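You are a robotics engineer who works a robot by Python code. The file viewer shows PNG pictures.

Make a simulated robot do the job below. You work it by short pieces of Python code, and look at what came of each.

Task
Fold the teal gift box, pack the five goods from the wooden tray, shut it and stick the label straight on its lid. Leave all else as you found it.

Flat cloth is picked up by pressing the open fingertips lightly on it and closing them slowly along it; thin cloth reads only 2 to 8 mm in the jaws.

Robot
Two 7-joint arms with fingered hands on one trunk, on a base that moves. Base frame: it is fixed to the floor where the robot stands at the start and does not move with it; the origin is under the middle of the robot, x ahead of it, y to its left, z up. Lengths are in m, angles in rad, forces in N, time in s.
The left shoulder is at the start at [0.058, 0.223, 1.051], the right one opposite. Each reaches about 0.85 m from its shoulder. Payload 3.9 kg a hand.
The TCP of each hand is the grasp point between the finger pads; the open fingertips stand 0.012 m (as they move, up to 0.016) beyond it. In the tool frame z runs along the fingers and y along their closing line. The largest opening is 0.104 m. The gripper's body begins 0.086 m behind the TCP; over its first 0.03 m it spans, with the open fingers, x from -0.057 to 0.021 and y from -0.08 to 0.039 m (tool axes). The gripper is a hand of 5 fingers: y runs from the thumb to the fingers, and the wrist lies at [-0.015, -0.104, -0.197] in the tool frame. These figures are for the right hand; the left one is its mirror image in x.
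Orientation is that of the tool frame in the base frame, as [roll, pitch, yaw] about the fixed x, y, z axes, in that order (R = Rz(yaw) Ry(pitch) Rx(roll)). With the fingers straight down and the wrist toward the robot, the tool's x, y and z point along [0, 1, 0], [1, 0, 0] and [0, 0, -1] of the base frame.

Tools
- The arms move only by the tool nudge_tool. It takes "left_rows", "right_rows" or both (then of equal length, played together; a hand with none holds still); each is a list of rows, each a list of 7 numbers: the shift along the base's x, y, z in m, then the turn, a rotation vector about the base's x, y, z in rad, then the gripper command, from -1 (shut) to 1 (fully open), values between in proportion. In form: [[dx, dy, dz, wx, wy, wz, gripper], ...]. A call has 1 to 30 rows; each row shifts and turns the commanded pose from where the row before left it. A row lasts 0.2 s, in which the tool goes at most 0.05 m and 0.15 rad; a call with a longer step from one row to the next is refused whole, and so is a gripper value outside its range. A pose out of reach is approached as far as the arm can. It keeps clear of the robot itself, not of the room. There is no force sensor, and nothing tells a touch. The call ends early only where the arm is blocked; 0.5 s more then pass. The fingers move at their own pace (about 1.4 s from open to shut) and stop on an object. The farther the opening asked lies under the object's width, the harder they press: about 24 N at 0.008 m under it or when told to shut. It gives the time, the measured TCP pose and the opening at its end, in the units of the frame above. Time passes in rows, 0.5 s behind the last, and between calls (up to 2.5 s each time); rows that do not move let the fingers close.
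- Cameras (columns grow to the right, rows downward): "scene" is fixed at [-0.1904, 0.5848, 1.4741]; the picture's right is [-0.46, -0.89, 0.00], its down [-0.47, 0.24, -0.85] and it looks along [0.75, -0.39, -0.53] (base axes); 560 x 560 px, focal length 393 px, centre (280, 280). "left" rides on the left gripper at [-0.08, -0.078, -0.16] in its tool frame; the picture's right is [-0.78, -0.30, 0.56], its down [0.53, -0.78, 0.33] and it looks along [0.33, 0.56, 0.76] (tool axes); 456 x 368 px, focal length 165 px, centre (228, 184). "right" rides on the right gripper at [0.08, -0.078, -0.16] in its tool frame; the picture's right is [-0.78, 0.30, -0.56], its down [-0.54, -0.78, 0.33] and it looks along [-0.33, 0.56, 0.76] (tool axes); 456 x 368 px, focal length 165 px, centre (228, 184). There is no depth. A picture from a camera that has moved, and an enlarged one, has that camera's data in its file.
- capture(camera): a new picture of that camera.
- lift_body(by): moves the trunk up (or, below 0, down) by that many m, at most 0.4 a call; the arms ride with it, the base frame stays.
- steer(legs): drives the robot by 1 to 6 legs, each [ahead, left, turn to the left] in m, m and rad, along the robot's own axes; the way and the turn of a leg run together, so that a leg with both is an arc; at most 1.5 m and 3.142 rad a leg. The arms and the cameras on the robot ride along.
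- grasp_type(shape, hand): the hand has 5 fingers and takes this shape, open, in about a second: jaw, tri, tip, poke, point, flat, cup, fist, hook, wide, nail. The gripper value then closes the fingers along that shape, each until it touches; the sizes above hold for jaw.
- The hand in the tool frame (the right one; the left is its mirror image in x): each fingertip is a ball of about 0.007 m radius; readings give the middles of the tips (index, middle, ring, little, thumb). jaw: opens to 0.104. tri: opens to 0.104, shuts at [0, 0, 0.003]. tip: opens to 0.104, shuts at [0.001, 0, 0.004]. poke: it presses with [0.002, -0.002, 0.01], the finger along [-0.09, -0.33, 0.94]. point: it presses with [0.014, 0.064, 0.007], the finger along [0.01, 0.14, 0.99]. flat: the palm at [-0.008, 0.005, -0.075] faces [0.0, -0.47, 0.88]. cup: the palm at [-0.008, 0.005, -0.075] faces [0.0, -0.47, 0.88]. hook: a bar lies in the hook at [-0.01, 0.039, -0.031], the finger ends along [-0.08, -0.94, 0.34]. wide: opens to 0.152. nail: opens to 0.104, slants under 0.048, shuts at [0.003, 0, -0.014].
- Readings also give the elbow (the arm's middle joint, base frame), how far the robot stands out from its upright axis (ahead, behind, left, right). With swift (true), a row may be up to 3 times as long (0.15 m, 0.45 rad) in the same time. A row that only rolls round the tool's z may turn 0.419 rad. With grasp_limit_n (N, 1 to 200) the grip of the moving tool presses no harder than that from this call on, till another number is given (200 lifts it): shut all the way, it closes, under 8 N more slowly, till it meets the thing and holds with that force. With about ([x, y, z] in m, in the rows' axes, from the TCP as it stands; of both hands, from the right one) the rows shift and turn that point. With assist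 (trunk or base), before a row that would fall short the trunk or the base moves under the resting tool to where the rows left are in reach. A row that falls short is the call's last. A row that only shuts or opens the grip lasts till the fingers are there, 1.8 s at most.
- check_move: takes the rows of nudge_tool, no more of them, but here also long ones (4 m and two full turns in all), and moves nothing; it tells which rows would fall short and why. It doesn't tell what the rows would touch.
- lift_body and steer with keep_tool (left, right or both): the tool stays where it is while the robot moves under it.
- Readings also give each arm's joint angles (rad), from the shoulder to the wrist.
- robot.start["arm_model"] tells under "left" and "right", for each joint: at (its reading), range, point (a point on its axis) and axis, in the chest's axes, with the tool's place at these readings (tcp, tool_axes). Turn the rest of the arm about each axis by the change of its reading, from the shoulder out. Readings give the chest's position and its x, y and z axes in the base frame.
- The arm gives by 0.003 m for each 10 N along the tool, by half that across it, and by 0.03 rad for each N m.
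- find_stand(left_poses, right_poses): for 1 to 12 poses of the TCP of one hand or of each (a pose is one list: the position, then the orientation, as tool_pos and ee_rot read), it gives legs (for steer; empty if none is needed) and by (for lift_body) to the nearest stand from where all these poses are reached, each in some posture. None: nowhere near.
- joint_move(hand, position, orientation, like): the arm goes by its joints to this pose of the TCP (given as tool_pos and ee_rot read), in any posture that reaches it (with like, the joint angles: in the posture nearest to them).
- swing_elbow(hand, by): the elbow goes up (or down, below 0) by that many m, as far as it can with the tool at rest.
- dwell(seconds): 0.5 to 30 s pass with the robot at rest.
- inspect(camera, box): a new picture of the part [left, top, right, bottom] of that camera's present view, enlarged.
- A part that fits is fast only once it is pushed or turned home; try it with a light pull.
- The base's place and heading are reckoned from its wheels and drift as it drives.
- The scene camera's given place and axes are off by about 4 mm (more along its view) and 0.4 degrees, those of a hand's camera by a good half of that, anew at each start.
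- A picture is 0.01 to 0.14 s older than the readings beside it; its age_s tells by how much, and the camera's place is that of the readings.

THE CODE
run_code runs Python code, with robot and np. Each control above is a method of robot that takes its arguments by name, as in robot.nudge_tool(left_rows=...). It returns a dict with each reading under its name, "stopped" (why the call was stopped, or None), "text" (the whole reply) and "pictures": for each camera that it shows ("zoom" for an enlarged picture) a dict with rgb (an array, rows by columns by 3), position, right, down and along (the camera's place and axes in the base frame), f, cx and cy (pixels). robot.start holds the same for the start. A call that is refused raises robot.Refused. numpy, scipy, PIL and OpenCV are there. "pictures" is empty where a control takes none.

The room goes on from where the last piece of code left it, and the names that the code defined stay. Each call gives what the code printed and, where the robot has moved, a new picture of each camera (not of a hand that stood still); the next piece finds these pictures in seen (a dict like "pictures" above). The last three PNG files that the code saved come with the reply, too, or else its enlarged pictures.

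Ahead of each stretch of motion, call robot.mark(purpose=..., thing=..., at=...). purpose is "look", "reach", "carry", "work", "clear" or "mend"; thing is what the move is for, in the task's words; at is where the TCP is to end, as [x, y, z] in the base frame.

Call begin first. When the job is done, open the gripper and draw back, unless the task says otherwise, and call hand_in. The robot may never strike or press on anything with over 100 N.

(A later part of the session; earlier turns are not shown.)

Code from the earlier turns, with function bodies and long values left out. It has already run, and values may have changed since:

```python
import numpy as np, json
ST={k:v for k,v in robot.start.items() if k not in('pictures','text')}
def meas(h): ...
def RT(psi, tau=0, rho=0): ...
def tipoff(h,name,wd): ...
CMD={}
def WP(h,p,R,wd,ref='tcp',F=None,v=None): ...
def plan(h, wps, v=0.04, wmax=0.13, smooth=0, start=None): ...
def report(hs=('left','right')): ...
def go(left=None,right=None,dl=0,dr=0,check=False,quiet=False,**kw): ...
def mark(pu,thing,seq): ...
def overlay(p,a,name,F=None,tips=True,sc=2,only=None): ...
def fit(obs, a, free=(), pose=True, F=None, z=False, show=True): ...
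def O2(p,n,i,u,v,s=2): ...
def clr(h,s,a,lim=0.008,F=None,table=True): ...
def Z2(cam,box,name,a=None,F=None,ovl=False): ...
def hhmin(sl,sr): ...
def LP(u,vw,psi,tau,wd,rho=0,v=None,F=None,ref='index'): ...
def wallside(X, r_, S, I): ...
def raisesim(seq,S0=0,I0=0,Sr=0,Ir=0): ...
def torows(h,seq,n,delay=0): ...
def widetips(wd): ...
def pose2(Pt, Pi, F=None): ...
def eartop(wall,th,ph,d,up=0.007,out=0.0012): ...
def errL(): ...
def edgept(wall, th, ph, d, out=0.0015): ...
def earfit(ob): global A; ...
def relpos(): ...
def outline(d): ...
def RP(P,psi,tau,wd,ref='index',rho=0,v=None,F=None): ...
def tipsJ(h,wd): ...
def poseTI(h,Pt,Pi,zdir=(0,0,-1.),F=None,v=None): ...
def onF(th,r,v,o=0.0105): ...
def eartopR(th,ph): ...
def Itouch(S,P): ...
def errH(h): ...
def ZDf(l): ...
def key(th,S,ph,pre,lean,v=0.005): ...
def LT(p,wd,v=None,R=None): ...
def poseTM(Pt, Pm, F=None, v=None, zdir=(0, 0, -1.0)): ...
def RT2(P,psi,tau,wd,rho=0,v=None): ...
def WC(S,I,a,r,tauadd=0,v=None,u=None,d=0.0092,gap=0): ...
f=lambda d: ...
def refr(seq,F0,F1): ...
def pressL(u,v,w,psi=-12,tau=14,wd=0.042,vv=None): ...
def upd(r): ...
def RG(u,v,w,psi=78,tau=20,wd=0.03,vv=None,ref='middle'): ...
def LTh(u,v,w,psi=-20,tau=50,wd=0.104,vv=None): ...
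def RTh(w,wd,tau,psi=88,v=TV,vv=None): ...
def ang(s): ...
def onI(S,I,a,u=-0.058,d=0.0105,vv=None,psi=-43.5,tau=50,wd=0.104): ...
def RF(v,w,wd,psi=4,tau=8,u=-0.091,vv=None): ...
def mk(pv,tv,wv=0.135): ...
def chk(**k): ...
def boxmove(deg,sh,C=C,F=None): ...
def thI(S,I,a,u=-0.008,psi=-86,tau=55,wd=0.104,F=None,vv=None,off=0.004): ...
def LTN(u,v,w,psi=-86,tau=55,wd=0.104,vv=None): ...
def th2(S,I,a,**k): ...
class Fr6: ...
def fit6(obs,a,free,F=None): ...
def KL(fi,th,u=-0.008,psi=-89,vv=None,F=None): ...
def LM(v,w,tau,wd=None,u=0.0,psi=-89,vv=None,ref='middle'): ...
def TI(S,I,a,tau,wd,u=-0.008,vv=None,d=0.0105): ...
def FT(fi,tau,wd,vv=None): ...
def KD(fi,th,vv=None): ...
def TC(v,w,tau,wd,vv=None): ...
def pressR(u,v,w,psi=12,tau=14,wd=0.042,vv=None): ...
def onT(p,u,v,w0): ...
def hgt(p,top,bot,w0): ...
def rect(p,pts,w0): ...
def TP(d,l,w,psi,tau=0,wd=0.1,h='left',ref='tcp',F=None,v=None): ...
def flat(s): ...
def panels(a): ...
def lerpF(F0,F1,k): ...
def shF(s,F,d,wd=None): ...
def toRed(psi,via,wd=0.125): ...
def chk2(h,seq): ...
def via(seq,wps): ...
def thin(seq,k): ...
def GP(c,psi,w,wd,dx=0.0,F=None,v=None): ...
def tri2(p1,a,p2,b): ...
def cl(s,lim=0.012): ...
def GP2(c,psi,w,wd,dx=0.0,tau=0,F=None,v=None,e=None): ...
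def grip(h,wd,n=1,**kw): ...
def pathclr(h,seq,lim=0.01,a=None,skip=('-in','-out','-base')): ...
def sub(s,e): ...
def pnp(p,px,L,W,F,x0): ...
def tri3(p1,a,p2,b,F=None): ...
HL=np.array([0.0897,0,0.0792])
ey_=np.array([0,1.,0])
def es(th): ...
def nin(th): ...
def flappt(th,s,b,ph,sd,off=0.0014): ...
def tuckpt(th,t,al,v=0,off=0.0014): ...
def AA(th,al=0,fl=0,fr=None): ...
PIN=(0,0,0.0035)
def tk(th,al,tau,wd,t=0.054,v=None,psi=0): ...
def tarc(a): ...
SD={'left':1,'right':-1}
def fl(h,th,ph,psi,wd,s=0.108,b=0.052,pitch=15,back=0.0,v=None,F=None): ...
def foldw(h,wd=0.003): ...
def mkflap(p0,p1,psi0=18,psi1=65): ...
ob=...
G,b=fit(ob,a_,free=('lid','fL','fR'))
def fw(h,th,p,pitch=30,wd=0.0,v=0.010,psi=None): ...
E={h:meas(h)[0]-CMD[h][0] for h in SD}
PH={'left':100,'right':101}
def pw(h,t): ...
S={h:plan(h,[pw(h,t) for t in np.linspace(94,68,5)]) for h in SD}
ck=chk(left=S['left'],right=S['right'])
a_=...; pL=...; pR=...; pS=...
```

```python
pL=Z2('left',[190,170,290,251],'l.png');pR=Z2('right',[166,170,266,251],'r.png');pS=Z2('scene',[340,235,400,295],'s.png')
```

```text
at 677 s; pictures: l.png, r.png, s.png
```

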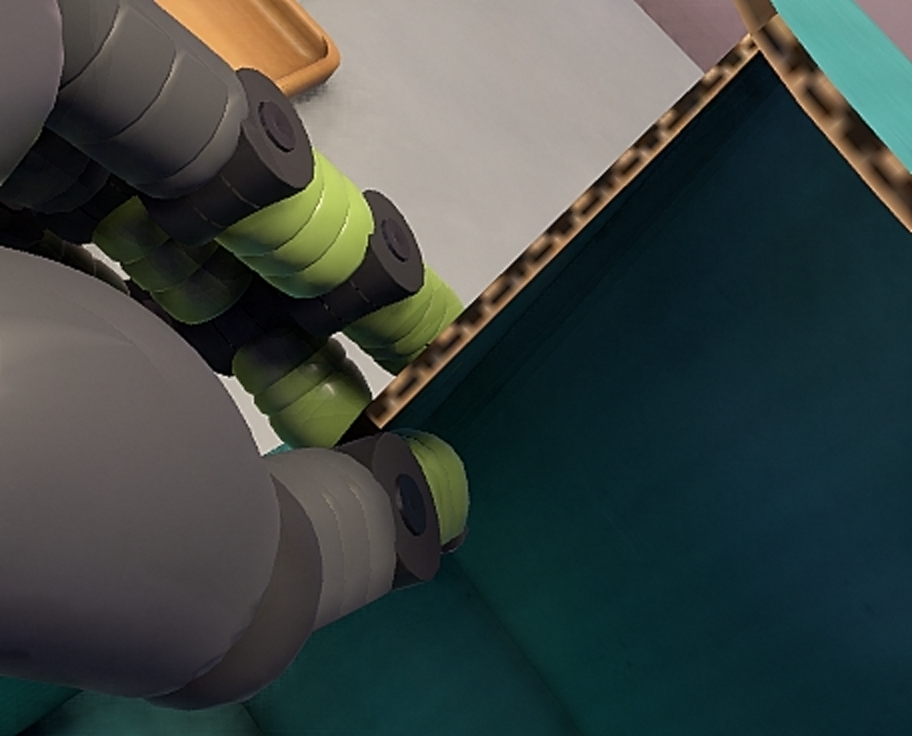

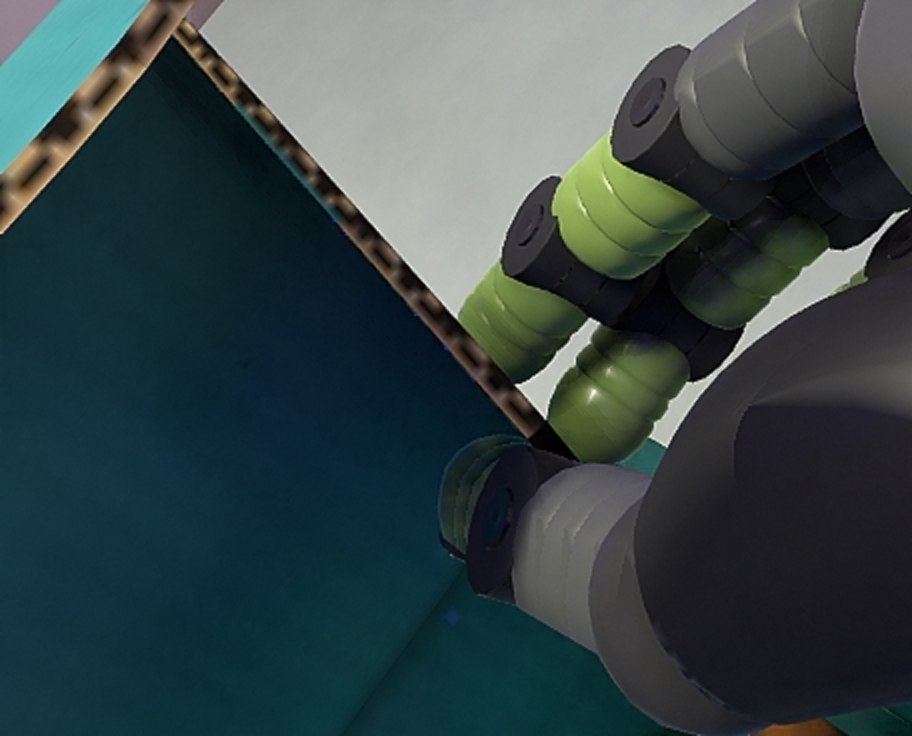

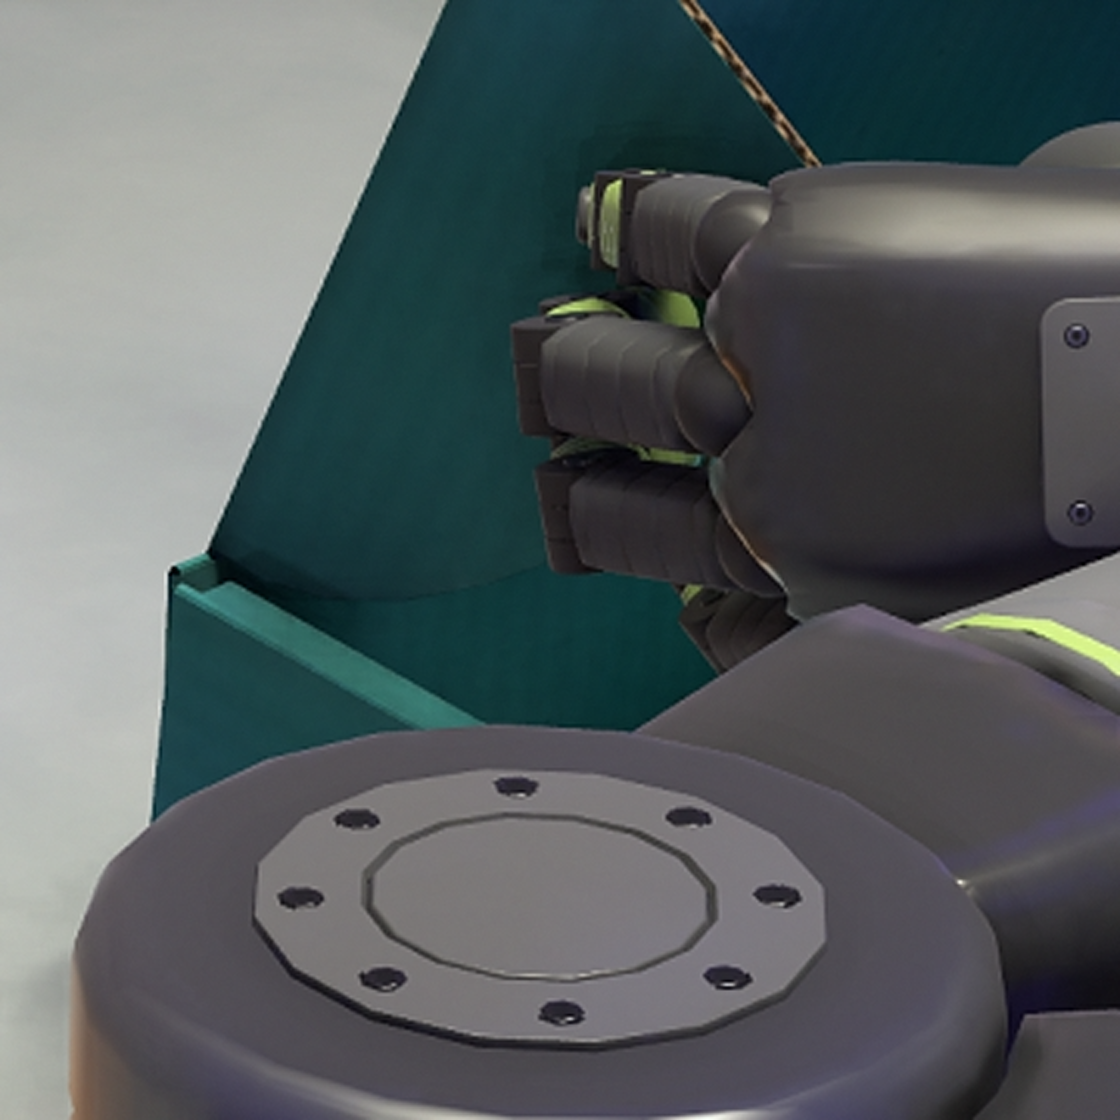

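```python
for h in SD: E[h]=E[h]+np.array([0,0,0.003])
PH={'left':99,'right':99}
def pw(h,t): return fw(h,t,PH[h],pitch=np.interp(t,[50,68],[19,22.3]),psi=65,v=0.010)
S={h:plan(h,[pw(h,t) for t in np.linspace(63,50,3)]) for h in SD}
for h in S: S[h]+=[S[h][-1]]
ck=chk(left=S['left'],right=S['right']);print(ck,len(S['left']),len(S['right']))
print({k:v for k,v in clr('left',(S['left'][-1][0]+E['left'],S['left'][-1][1],0.003),AA(50,50,99),0.012,table=False).items()})
if 'every row' in ck:
    go(left=S['left'],right=S['right'])
    a_=AA(52,50,99)
    pL=Z2('left',[100,100,432,368],'l.png',a=a_,ovl=True);pR=Z2('right',[24,100,356,368],'r.png',a=a_,ovl=True);pS=Z2('scene',[330,170,470,320],'s.png',a=a_,ovl=True)
```

```text
every row is in reach 5 5
{'little-eFL': 9, 'middle-fL': 1, 'thumb-fL': -2, 'ring-fL': 9, 'index-fL': -3, 'little-SL': 6, 'little-IL': 9}
left tcp [-0.02    0.1116  0.1323] err mm [ 1.  -1.   3.7] rot deg [-0.3 -0.2  0.9] w 0.0 elbow [-0.228  0.398  0.17 ] q [1.436, 0.618, -1.504, 2.225, -0.007, -1.922, 2.972]
    idx [-0.0095  0.1168  0.1363] mid [-0.0179  0.1158  0.1207] thumb [-0.0219  0.1013  0.1309]
right tcp [-0.0213 -0.1084  0.1304] err mm [-0.3 -6.8  2.9] rot deg [-0.2 -0.3 -1.3] w 0.0021 elbow [-0.311 -0.373  0.097] q [1.15, 0.546, -1.189, 2.171, -0.171, -1.721, 2.656]
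    idx [-0.0114 -0.1146  0.1349] mid [-0.0188 -0.1131  0.1194] thumb [-0.0229 -0.0974  0.129 ]
t 678.4 chest [0.0138, -0.2909, 1.0579]
at 678 s; pictures: scene, right, left, l.png, r.png, s.png
```

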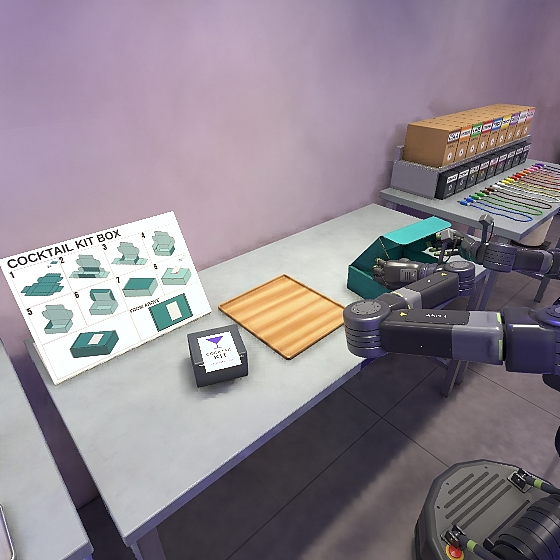

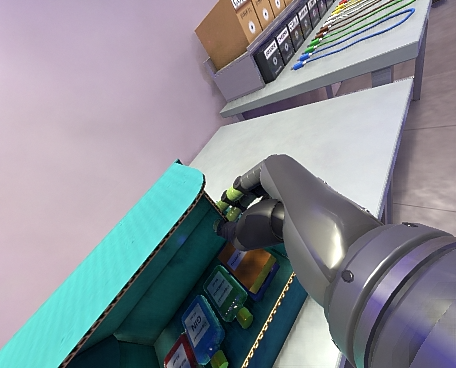

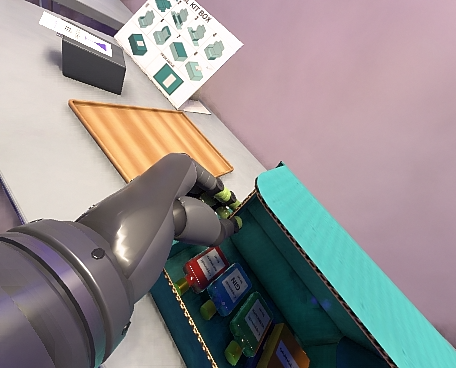

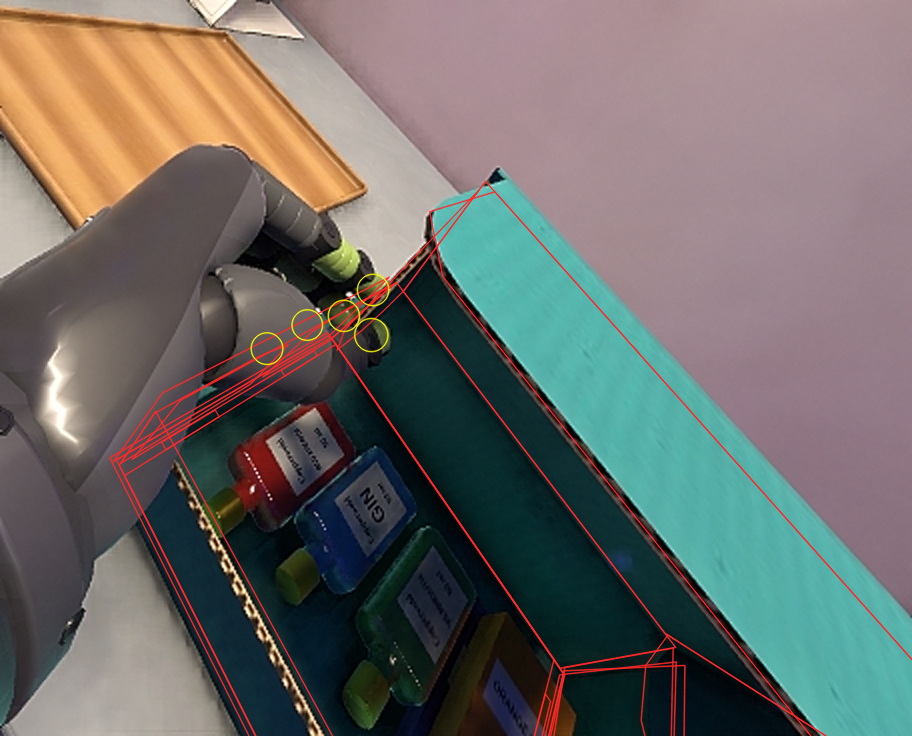

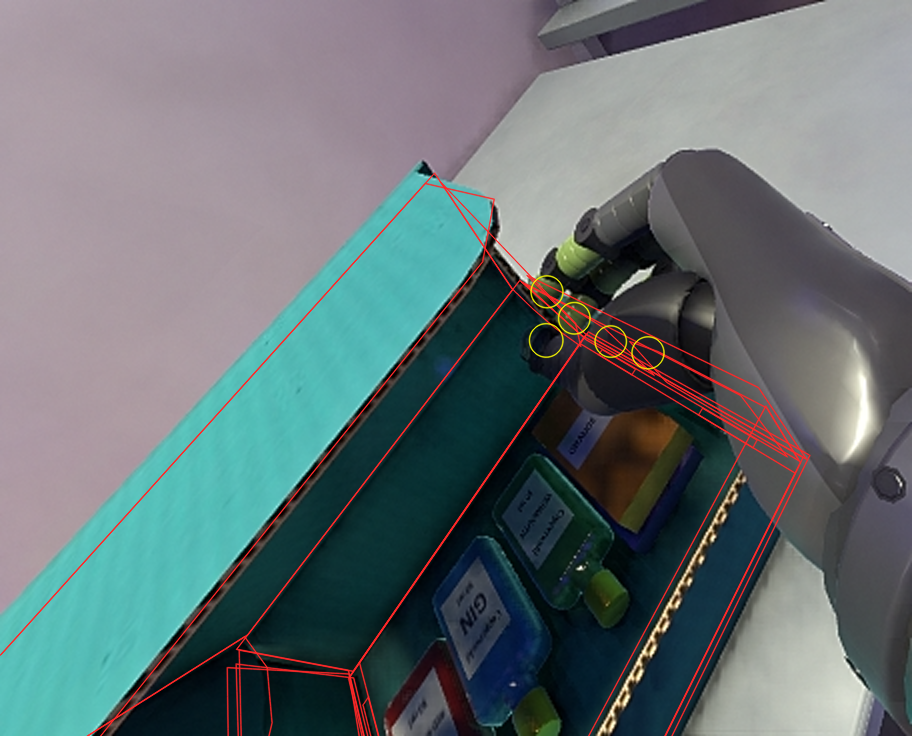

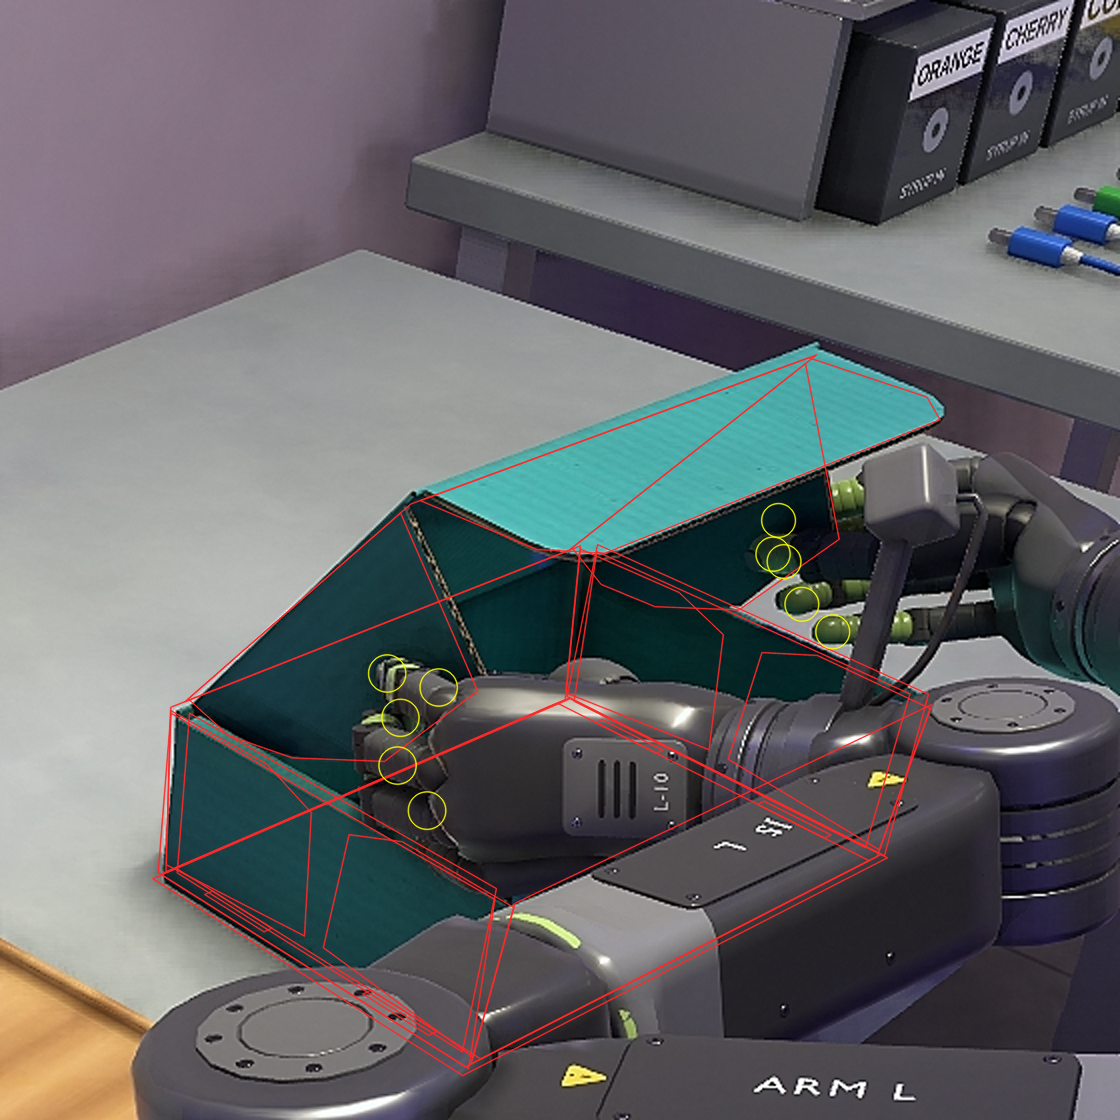

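```python
pS2=Z2('scene',[340,205,460,315],'s.png')
ob=[O2(pL,'lid',0,667,641),O2(pL,'lid',2,494,177),O2(pR,'lid',1,243,641),O2(pR,'lid',3,428,171),O2(pL,'T',3,437,252),O2(pR,'T',4,491,247),O2(pS,'lid',2,419,499),O2(pS,'lid',3,817,351),O2(pS,'out',2,164,877)]
G,b=fit(ob,AA(53,50,97),free=('lid','T'))
overlay(pS2,b,'s.png',F=G);overlay(pL,b,'l.png',F=G);overlay(pR,b,'r.png',F=G)
```

```text
shift [-0.0048 -0.      0.    ] turn -0.11 heading 9.04 {'lid': np.float64(41.5), 'T': np.float64(51.3)} res mm [-1.6  0.1 -1.8 -0.2  2.8  0.2  1.  -1.   2.3  3.9 -2.9  2.  -1.8 -0.2  1.6 -0.4 -1.5  2.5]
at 678 s; pictures: s.png, l.png, r.png
```

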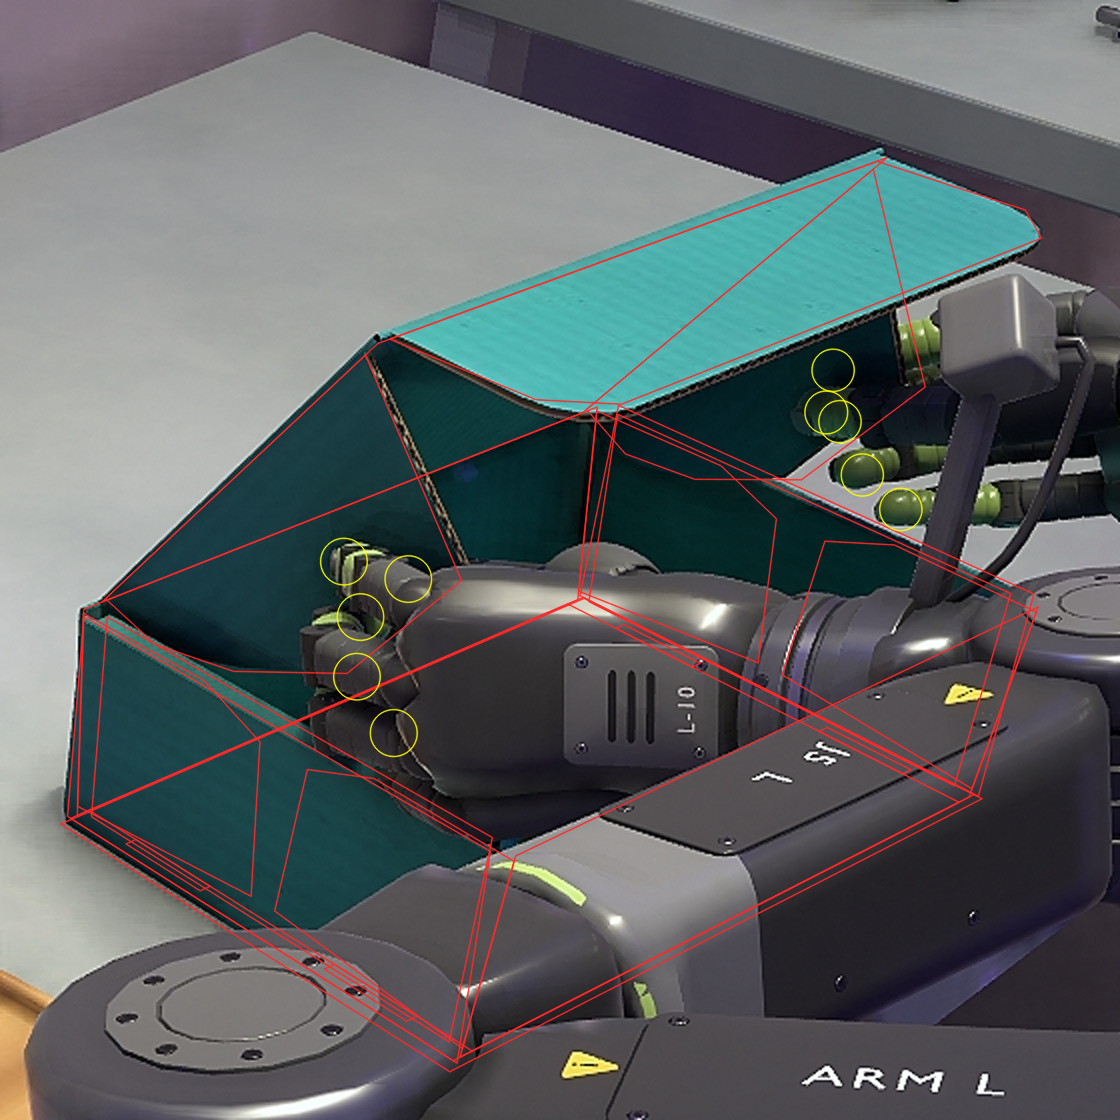

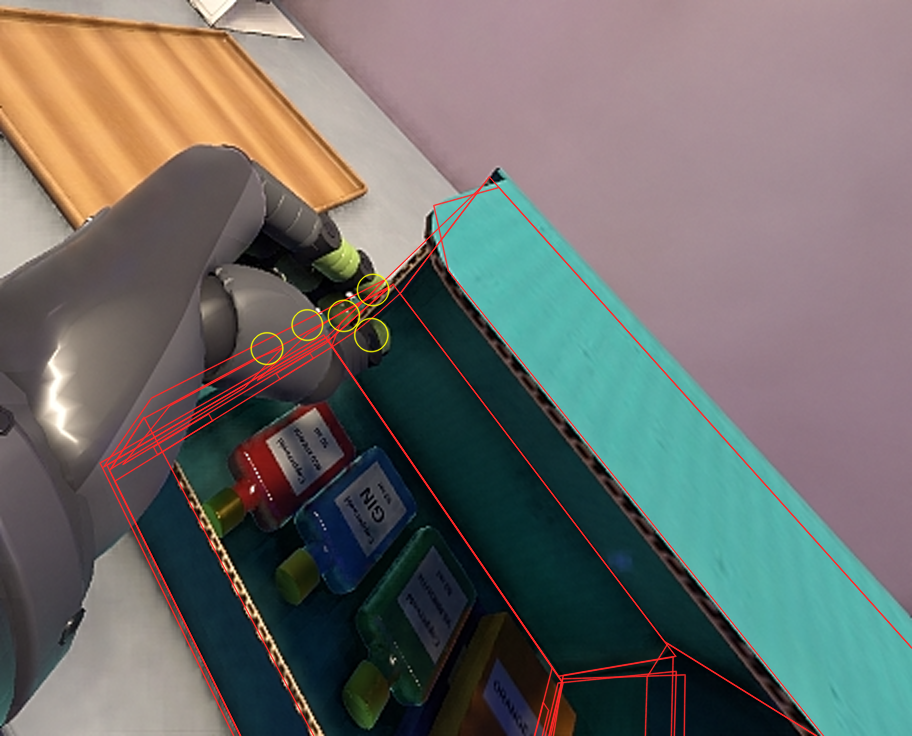

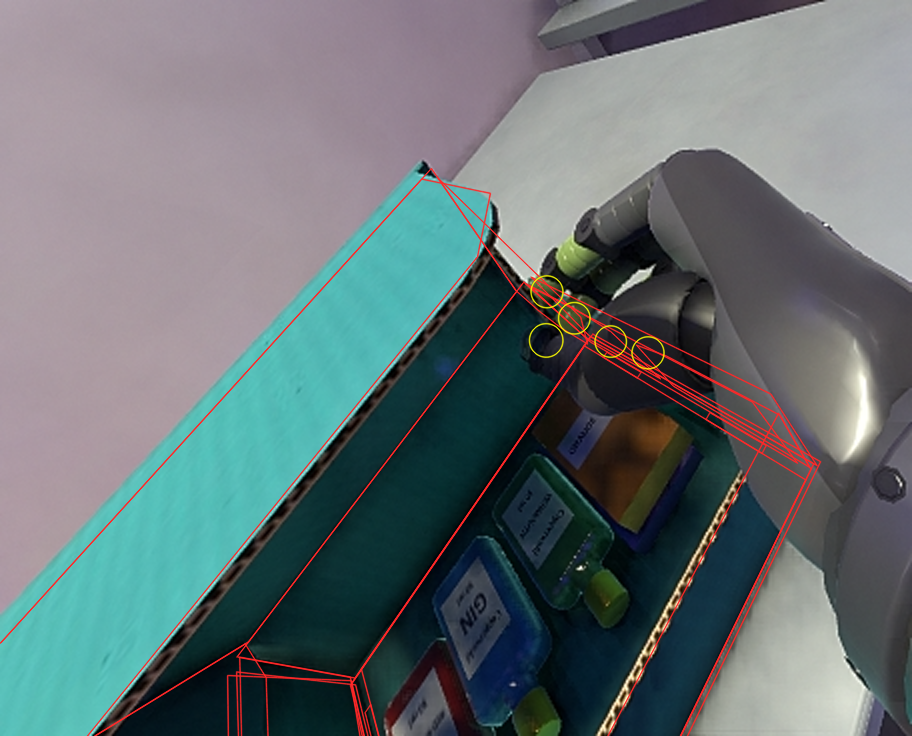

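```python
BX=G;NB=G
from scipy.optimize import brentq
TVR=-0.02;WD=0.053
def thumbpose(th,al,t,tau,wd=WD,gap=0.0,v=None): return WP('right',tuckpt(th,t,al,TVR,off=0.0098+gap),RT(0,tau),wd,'thumb',v=v)
def fclr(s,th):
    q=BX.b(s[0]+s[1]@tipoff('right','middle',s[2]))-HL;return -(q@nin(th))-0.0098,q@es(th)
def tauFor(th,al,t,c,wd=WD): return brentq(lambda x:fclr(thumbpose(th,al,t,x,wd),th)[0]-c,-40,60)
KEY=[(53,54,0.048,0.010),(47,68,0.047,0.007),(41,80,0.046,0.004),(35,92,0.045,0.002),(31,101,0.044,0.001),(28.5,105,0.043,0.0),(24,104,0.042,0.0),(19,103,0.042,0.0)]
TK_=[]
for th,al,t,c in KEY:
    ta=tauFor(th,al,t,c);s=thumbpose(th,al,t,ta,v=0.010);TK_.append(s)
    print(th,al,'tau',round(ta,1),'s_f',round(fclr(s,th)[1],3),'tip',np.round(tuckpt(th,0.072,al,off=0.0028)[[0,2]],3),{k:v for k,v in clr('right',s,AA(th,al,90),0.008,table=False).items()})
p,R=meas('right');pb_=BX.b(p)
E['right']=meas('right')[0]-CMD['right'][0]
Rr=RT(-65,0,71)
w0=WP('right',pb_+[0,-0.006,0.001],Rr,0.024,v=0.01);w0=sub(w0,BX.R@np.array([0,-0.003,0.001]))
w1=WP('right',[-0.06,-0.128,0.14],Rr,0.03,v=0.02)
w2=WP('right',[-0.095,-0.175,0.19],RT(-48,0,55),0.045,v=0.04)
w3=WP('right',[-0.06,-0.14,0.255],RT(-22,0,25),WD,v=0.04)
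t0=tauFor(*KEY[0]);w4=thumbpose(53.5,52,0.048,t0,gap=0.028,v=0.04);w5=thumbpose(53.5,52,0.048,t0,gap=0.010,v=0.015)
sR=plan('right',[w0,w1,w2,w3,w4,w5],smooth=0);sR+=[sR[-1]]
print(len(sR),pathclr('right',sR[2:],0.015,AA(53.5,52,90)),min(hhmin(CMD['left'],s)[0] for s in sR))
print(chk2('right',sR+plan('right',TK_,start=sR[-1])))
```

```text
53 54 tau -0.2 s_f 0.156 tip [-0.08  0.21] {'thumb-T': 0}
47 68 tau 11.4 s_f 0.152 tip [-0.089  0.174] {'middle-lid': 7, 'index-lid': 7, 'thumb-T': 0}
41 80 tau 18.5 s_f 0.144 tip [-0.09   0.142] {'middle-lid': 4, 'index-lid': 4, 'ring-lid': 7, 'thumb-T': 0}
35 92 tau 24.0 s_f 0.134 tip [-0.085  0.113] {'middle-lid': 2, 'index-lid': 2, 'ring-lid': 5, 'thumb-T': 0}
31 101 tau 26.1 s_f 0.125 tip [-0.076  0.096] {'middle-lid': 1, 'index-lid': 1, 'ring-lid': 4, 'thumb-T': 0}
28.5 105 tau 25.7 s_f 0.12 tip [-0.072  0.087] {'middle-lid': 0, 'index-lid': 0, 'ring-lid': 3, 'thumb-T': 0}
24 104 tau 28.9 s_f 0.119 tip [-0.074  0.075] {'middle-lid': 0, 'index-lid': 0, 'ring-lid': 3, 'thumb-T': 0}
19 103 tau 33.9 s_f 0.12 tip [-0.074  0.061] {'middle-lid': 0, 'index-lid': 0, 'ring-lid': 3, 'thumb-T': 0}
20 {'middle-fR': 10, 'thumb-fR': 13, 'index-fR': 7, 'thumb-T': 10} 0.112
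every row is in reach
at 678 s; pictures: scene
```

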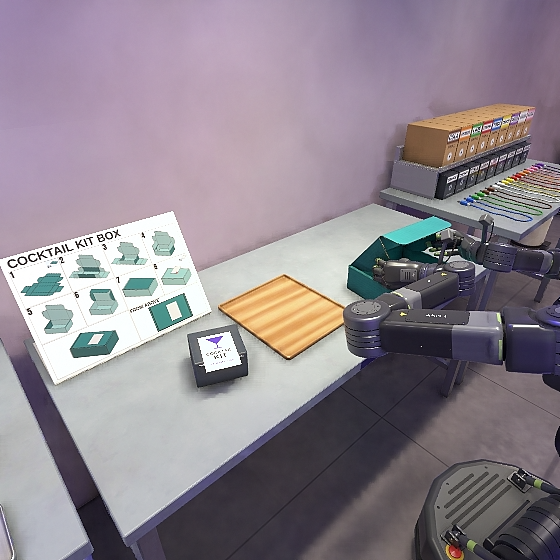

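```python
mark('reach','tuck flap of the lid',[TK_[0]])
go(right=sR[:2],quiet=True,grasp_limit_n=200);print(ST['right_width'])
if ST['right_width']>0.012:
    go(right=sR[2:])
a_=AA(53.5,52,95)
pR=Z2('right',[24,100,356,368],'r.png',a=a_,ovl=True);pS=Z2('scene',[340,190,470,320],'s.png',a=a_,ovl=True)
```

```text
0.0119
at 680 s; pictures: scene, right, r.png, s.png
```

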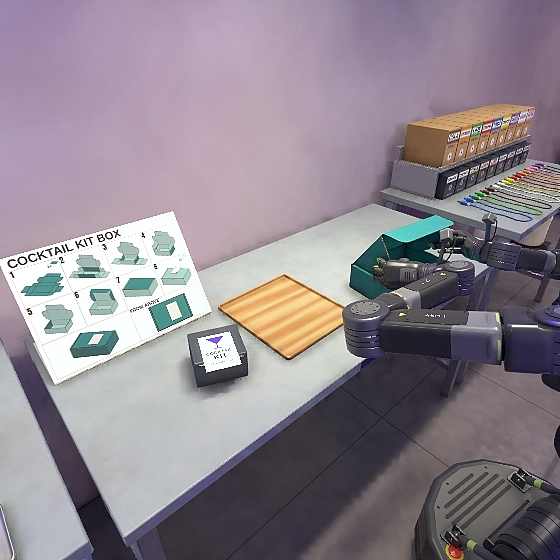

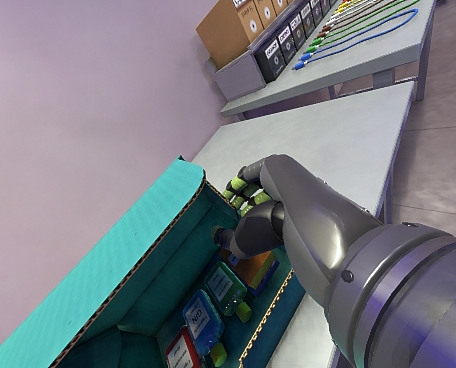

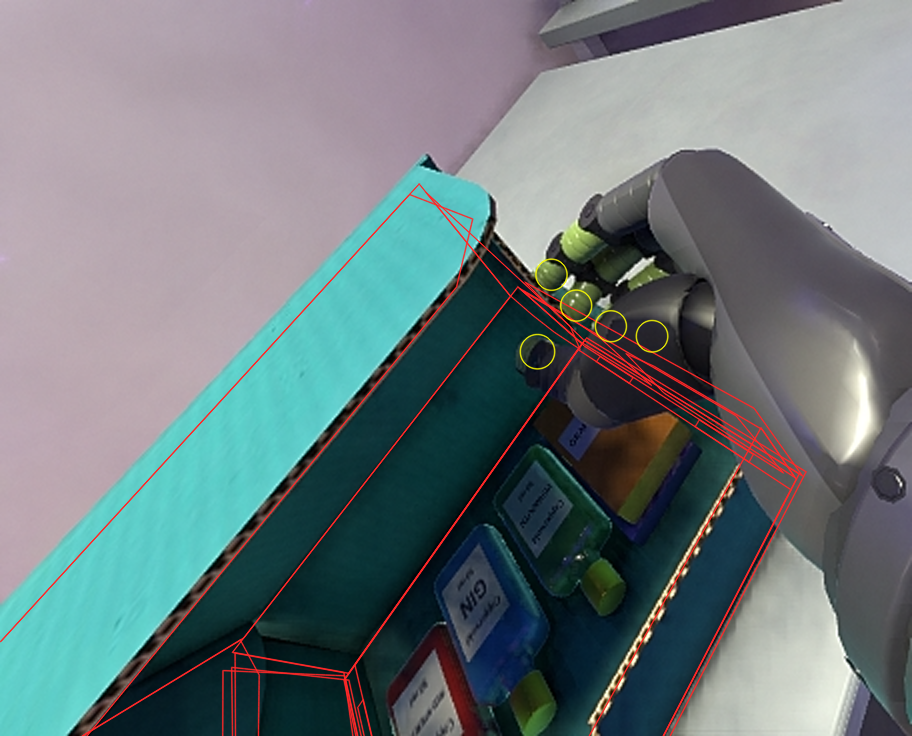

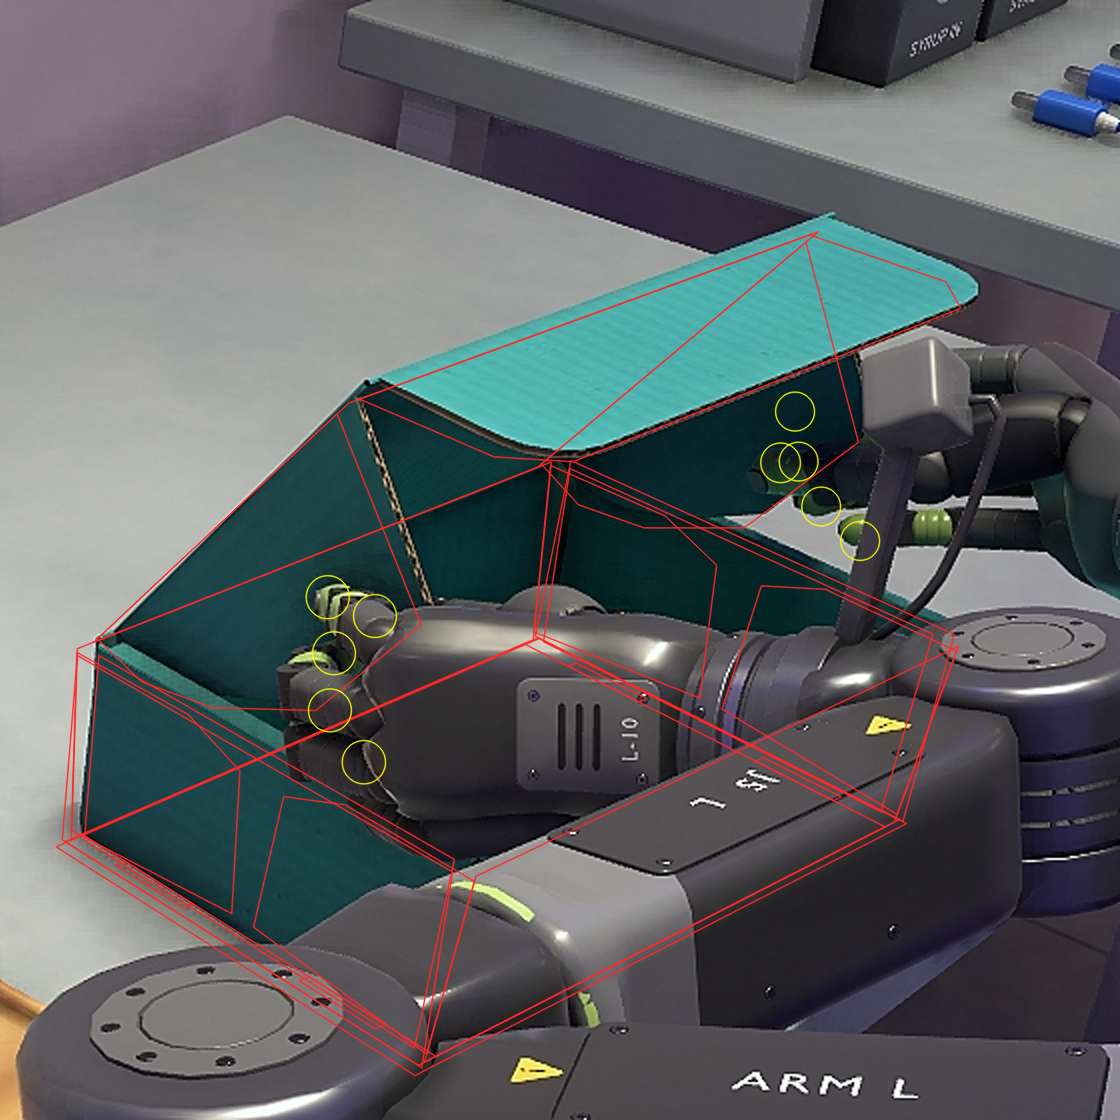

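```python
pL=Z2('left',[100,100,432,368],'l.png')
ob=[O2(pR,'lid',1,258,627),O2(pR,'lid',3,434,165),O2(pS,'lid',2,373,386),O2(pS,'lid',3,832,220),O2(pS,'out',2,82,832),O2(pS,'lid',1,118,637)]
G,b=fit(ob,AA(54,52,90),free=('lid',))
overlay(pS,b,'s.png',F=G);overlay(pL,b,'l.png',F=G);overlay(pR,b,'r.png',F=G)
report();print(CMD['right'][2])
```

```text
shift [-0.0019 -0.0099  0.    ] turn 0.27 heading 9.31 {'lid': np.float64(40.5)} res mm [-0.8 -1.3 -0.3 -1.9 -0.6  1.3  0.8 -0.2 -0.8  3.4 -0.1 -0.1]
left tcp [-0.0145  0.1103  0.1317] err mm [ 1.8 -2.3  3.1] rot deg [-0.2 -0.   0.7] w 0.0 elbow [-0.224  0.398  0.17 ] q [1.44, 0.618, -1.501, 2.227, -0.002, -1.922, 2.969]
    idx [-0.0052  0.1125  0.1378] mid [-0.0117  0.1133  0.1201] thumb [-0.0156  0.1005  0.1316]
right tcp [-0.0196 -0.1155  0.1334] err mm [ 0.3 -2.7  2.2] rot deg [-0.2 -0.1 -0.3] w 0.0119 elbow [-0.311 -0.38   0.093] q [1.133, 0.576, -1.157, 2.204, -0.155, -1.705, 2.634]
    idx [-0.0064 -0.1285  0.1376] mid [-0.0145 -0.1247  0.1219] thumb [-0.024  -0.0981  0.1329]
t 679.3 chest [0.0141, -0.29, 1.0571]
0.02450464129916474
at 680 s; pictures: s.png, l.png, r.png
```

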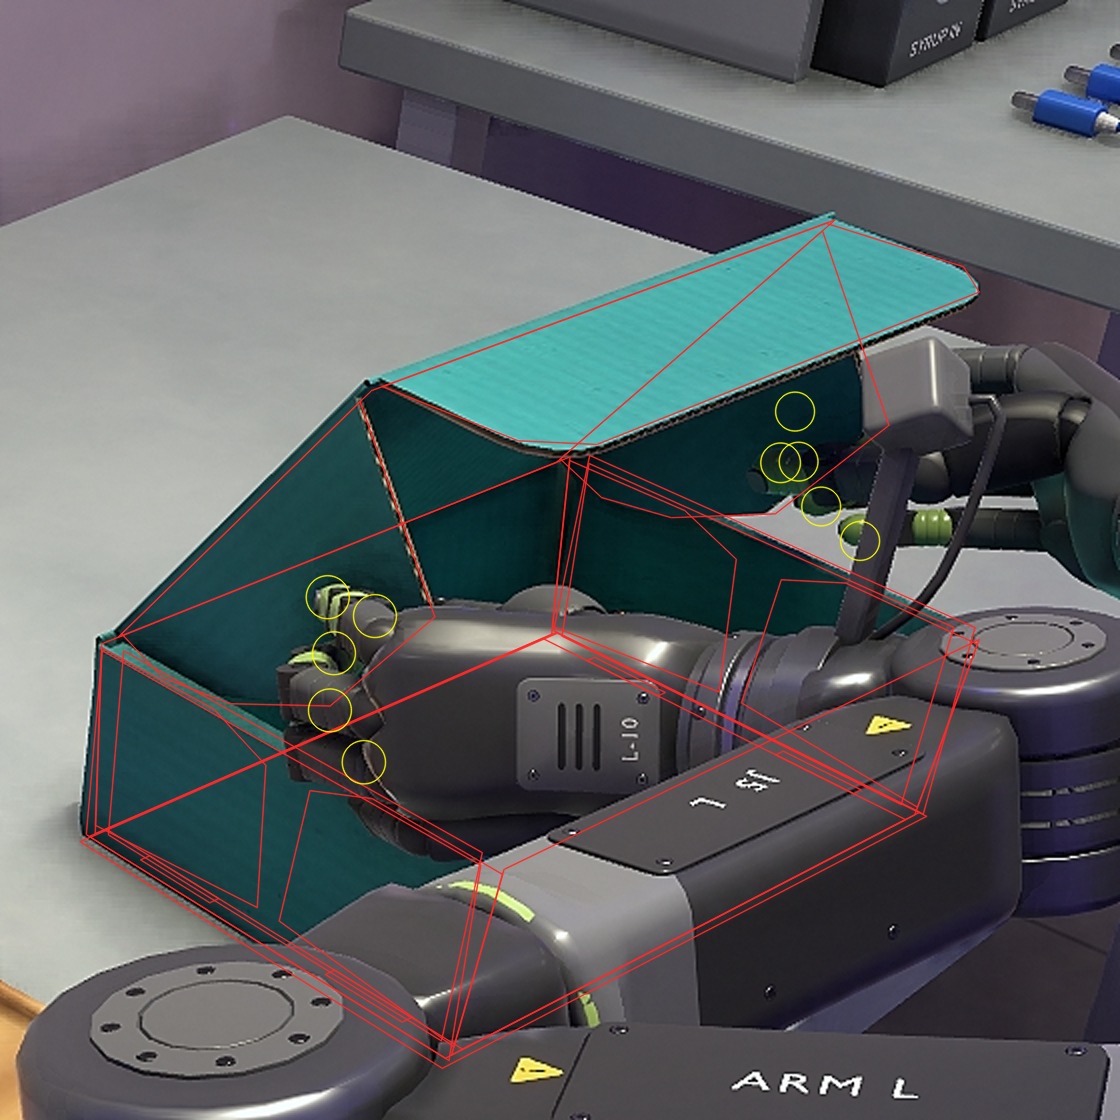

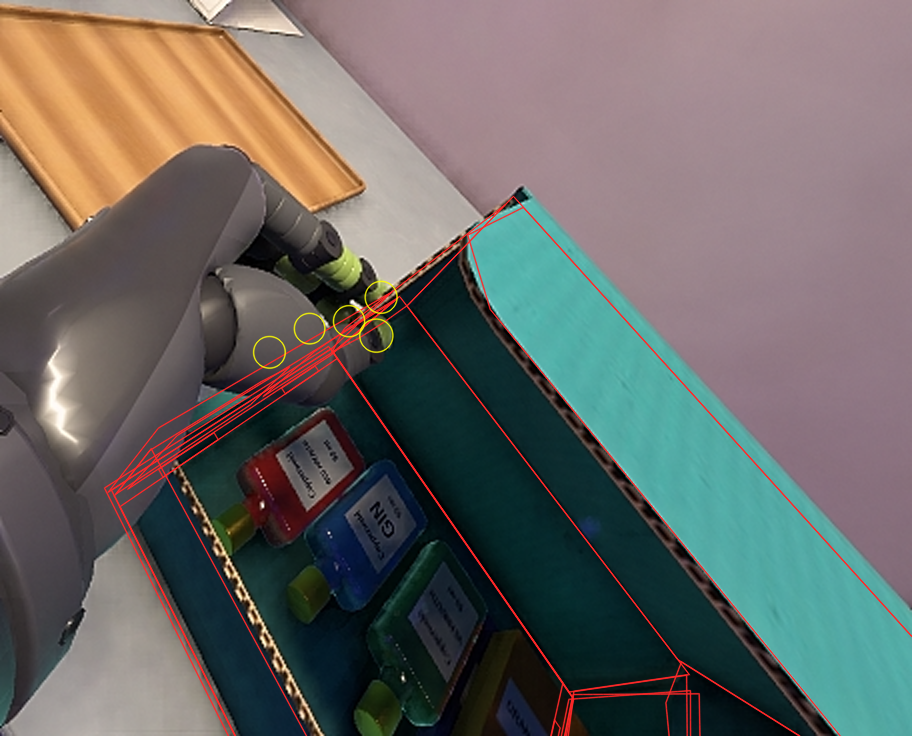

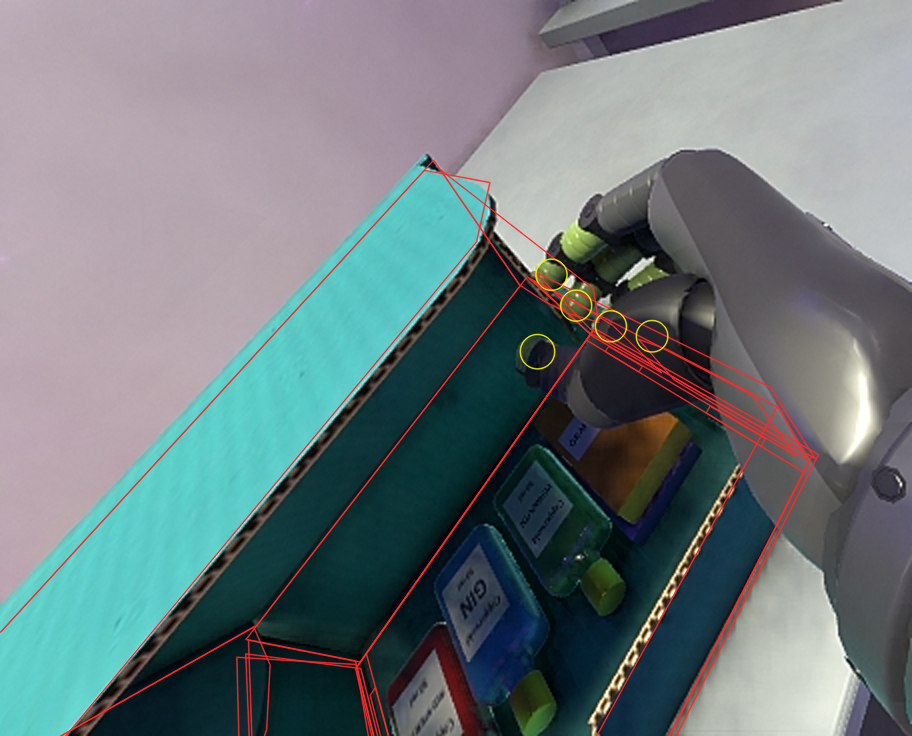

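```python
BX=G;NB=G
pb_=BX.b(CMD['right'][0])
w0=WP('right',[pb_[0]-0.002,-0.114,pb_[2]+0.001],Rr,0.032,v=0.008)
w1=WP('right',[-0.06,-0.126,0.14],Rr,0.036,v=0.02)
w2=WP('right',[-0.095,-0.175,0.19],RT(-48,0,55),0.045,v=0.04)
w3=WP('right',[-0.06,-0.14,0.255],RT(-22,0,25),WD,v=0.04)
w4=thumbpose(54.5,52,0.048,0,gap=0.028,v=0.04);w5=thumbpose(54.5,52,0.048,0,gap=0.010,v=0.015)
sR=plan('right',[w0,w1,w2,w3,w4,w5],smooth=0);sR+=[sR[-1]]
pc=pathclr('right',sR[2:],0.015,AA(54.5,52,90));ck=chk(right=sR);print(len(sR),pc,ck)
if 'every row' in ck:
    go(right=sR)
a_=AA(54.5,52,90)
pR=Z2('right',[24,100,356,368],'r.png',a=a_,ovl=True);pS=Z2('scene',[340,190,470,320],'s.png',a=a_,ovl=True);pL=Z2('left',[100,100,432,368],'l.png',a=a_,ovl=True)
```

```text
19 {'index-fR': 14, 'thumb-T': 10} every row is in reach
left tcp [-0.0144  0.1189  0.1301] err mm [-0.6 -3.6  1.5] rot deg [-0.1  0.3  0.2] w 0.0 elbow [-0.221  0.408  0.17 ] q [1.433, 0.618, -1.508, 2.227, -0.005, -1.909, 2.971]
    idx [-0.0061  0.1211  0.1345] mid [-0.0119  0.1224  0.1185] thumb [-0.0156  0.1091  0.13  ]
right tcp [-0.0163 -0.0241  0.234 ] err mm [ 1.2 -4.1 -1.5] rot deg [-0.3 -0.1 -0. ] w 0.052 elbow [-0.227 -0.292  0.302] q [1.861, 0.29, -1.152, 1.567, 1.075, -1.754, 1.051]
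    idx [ 0.0167 -0.0184  0.2306] mid [ 0.0172 -0.0349  0.2296] thumb [-0.0504 -0.024   0.2305]
t 683.7 chest [0.0149, -0.2911, 1.0581]
at 684 s; pictures: scene, right, r.png, s.png, l.png
```

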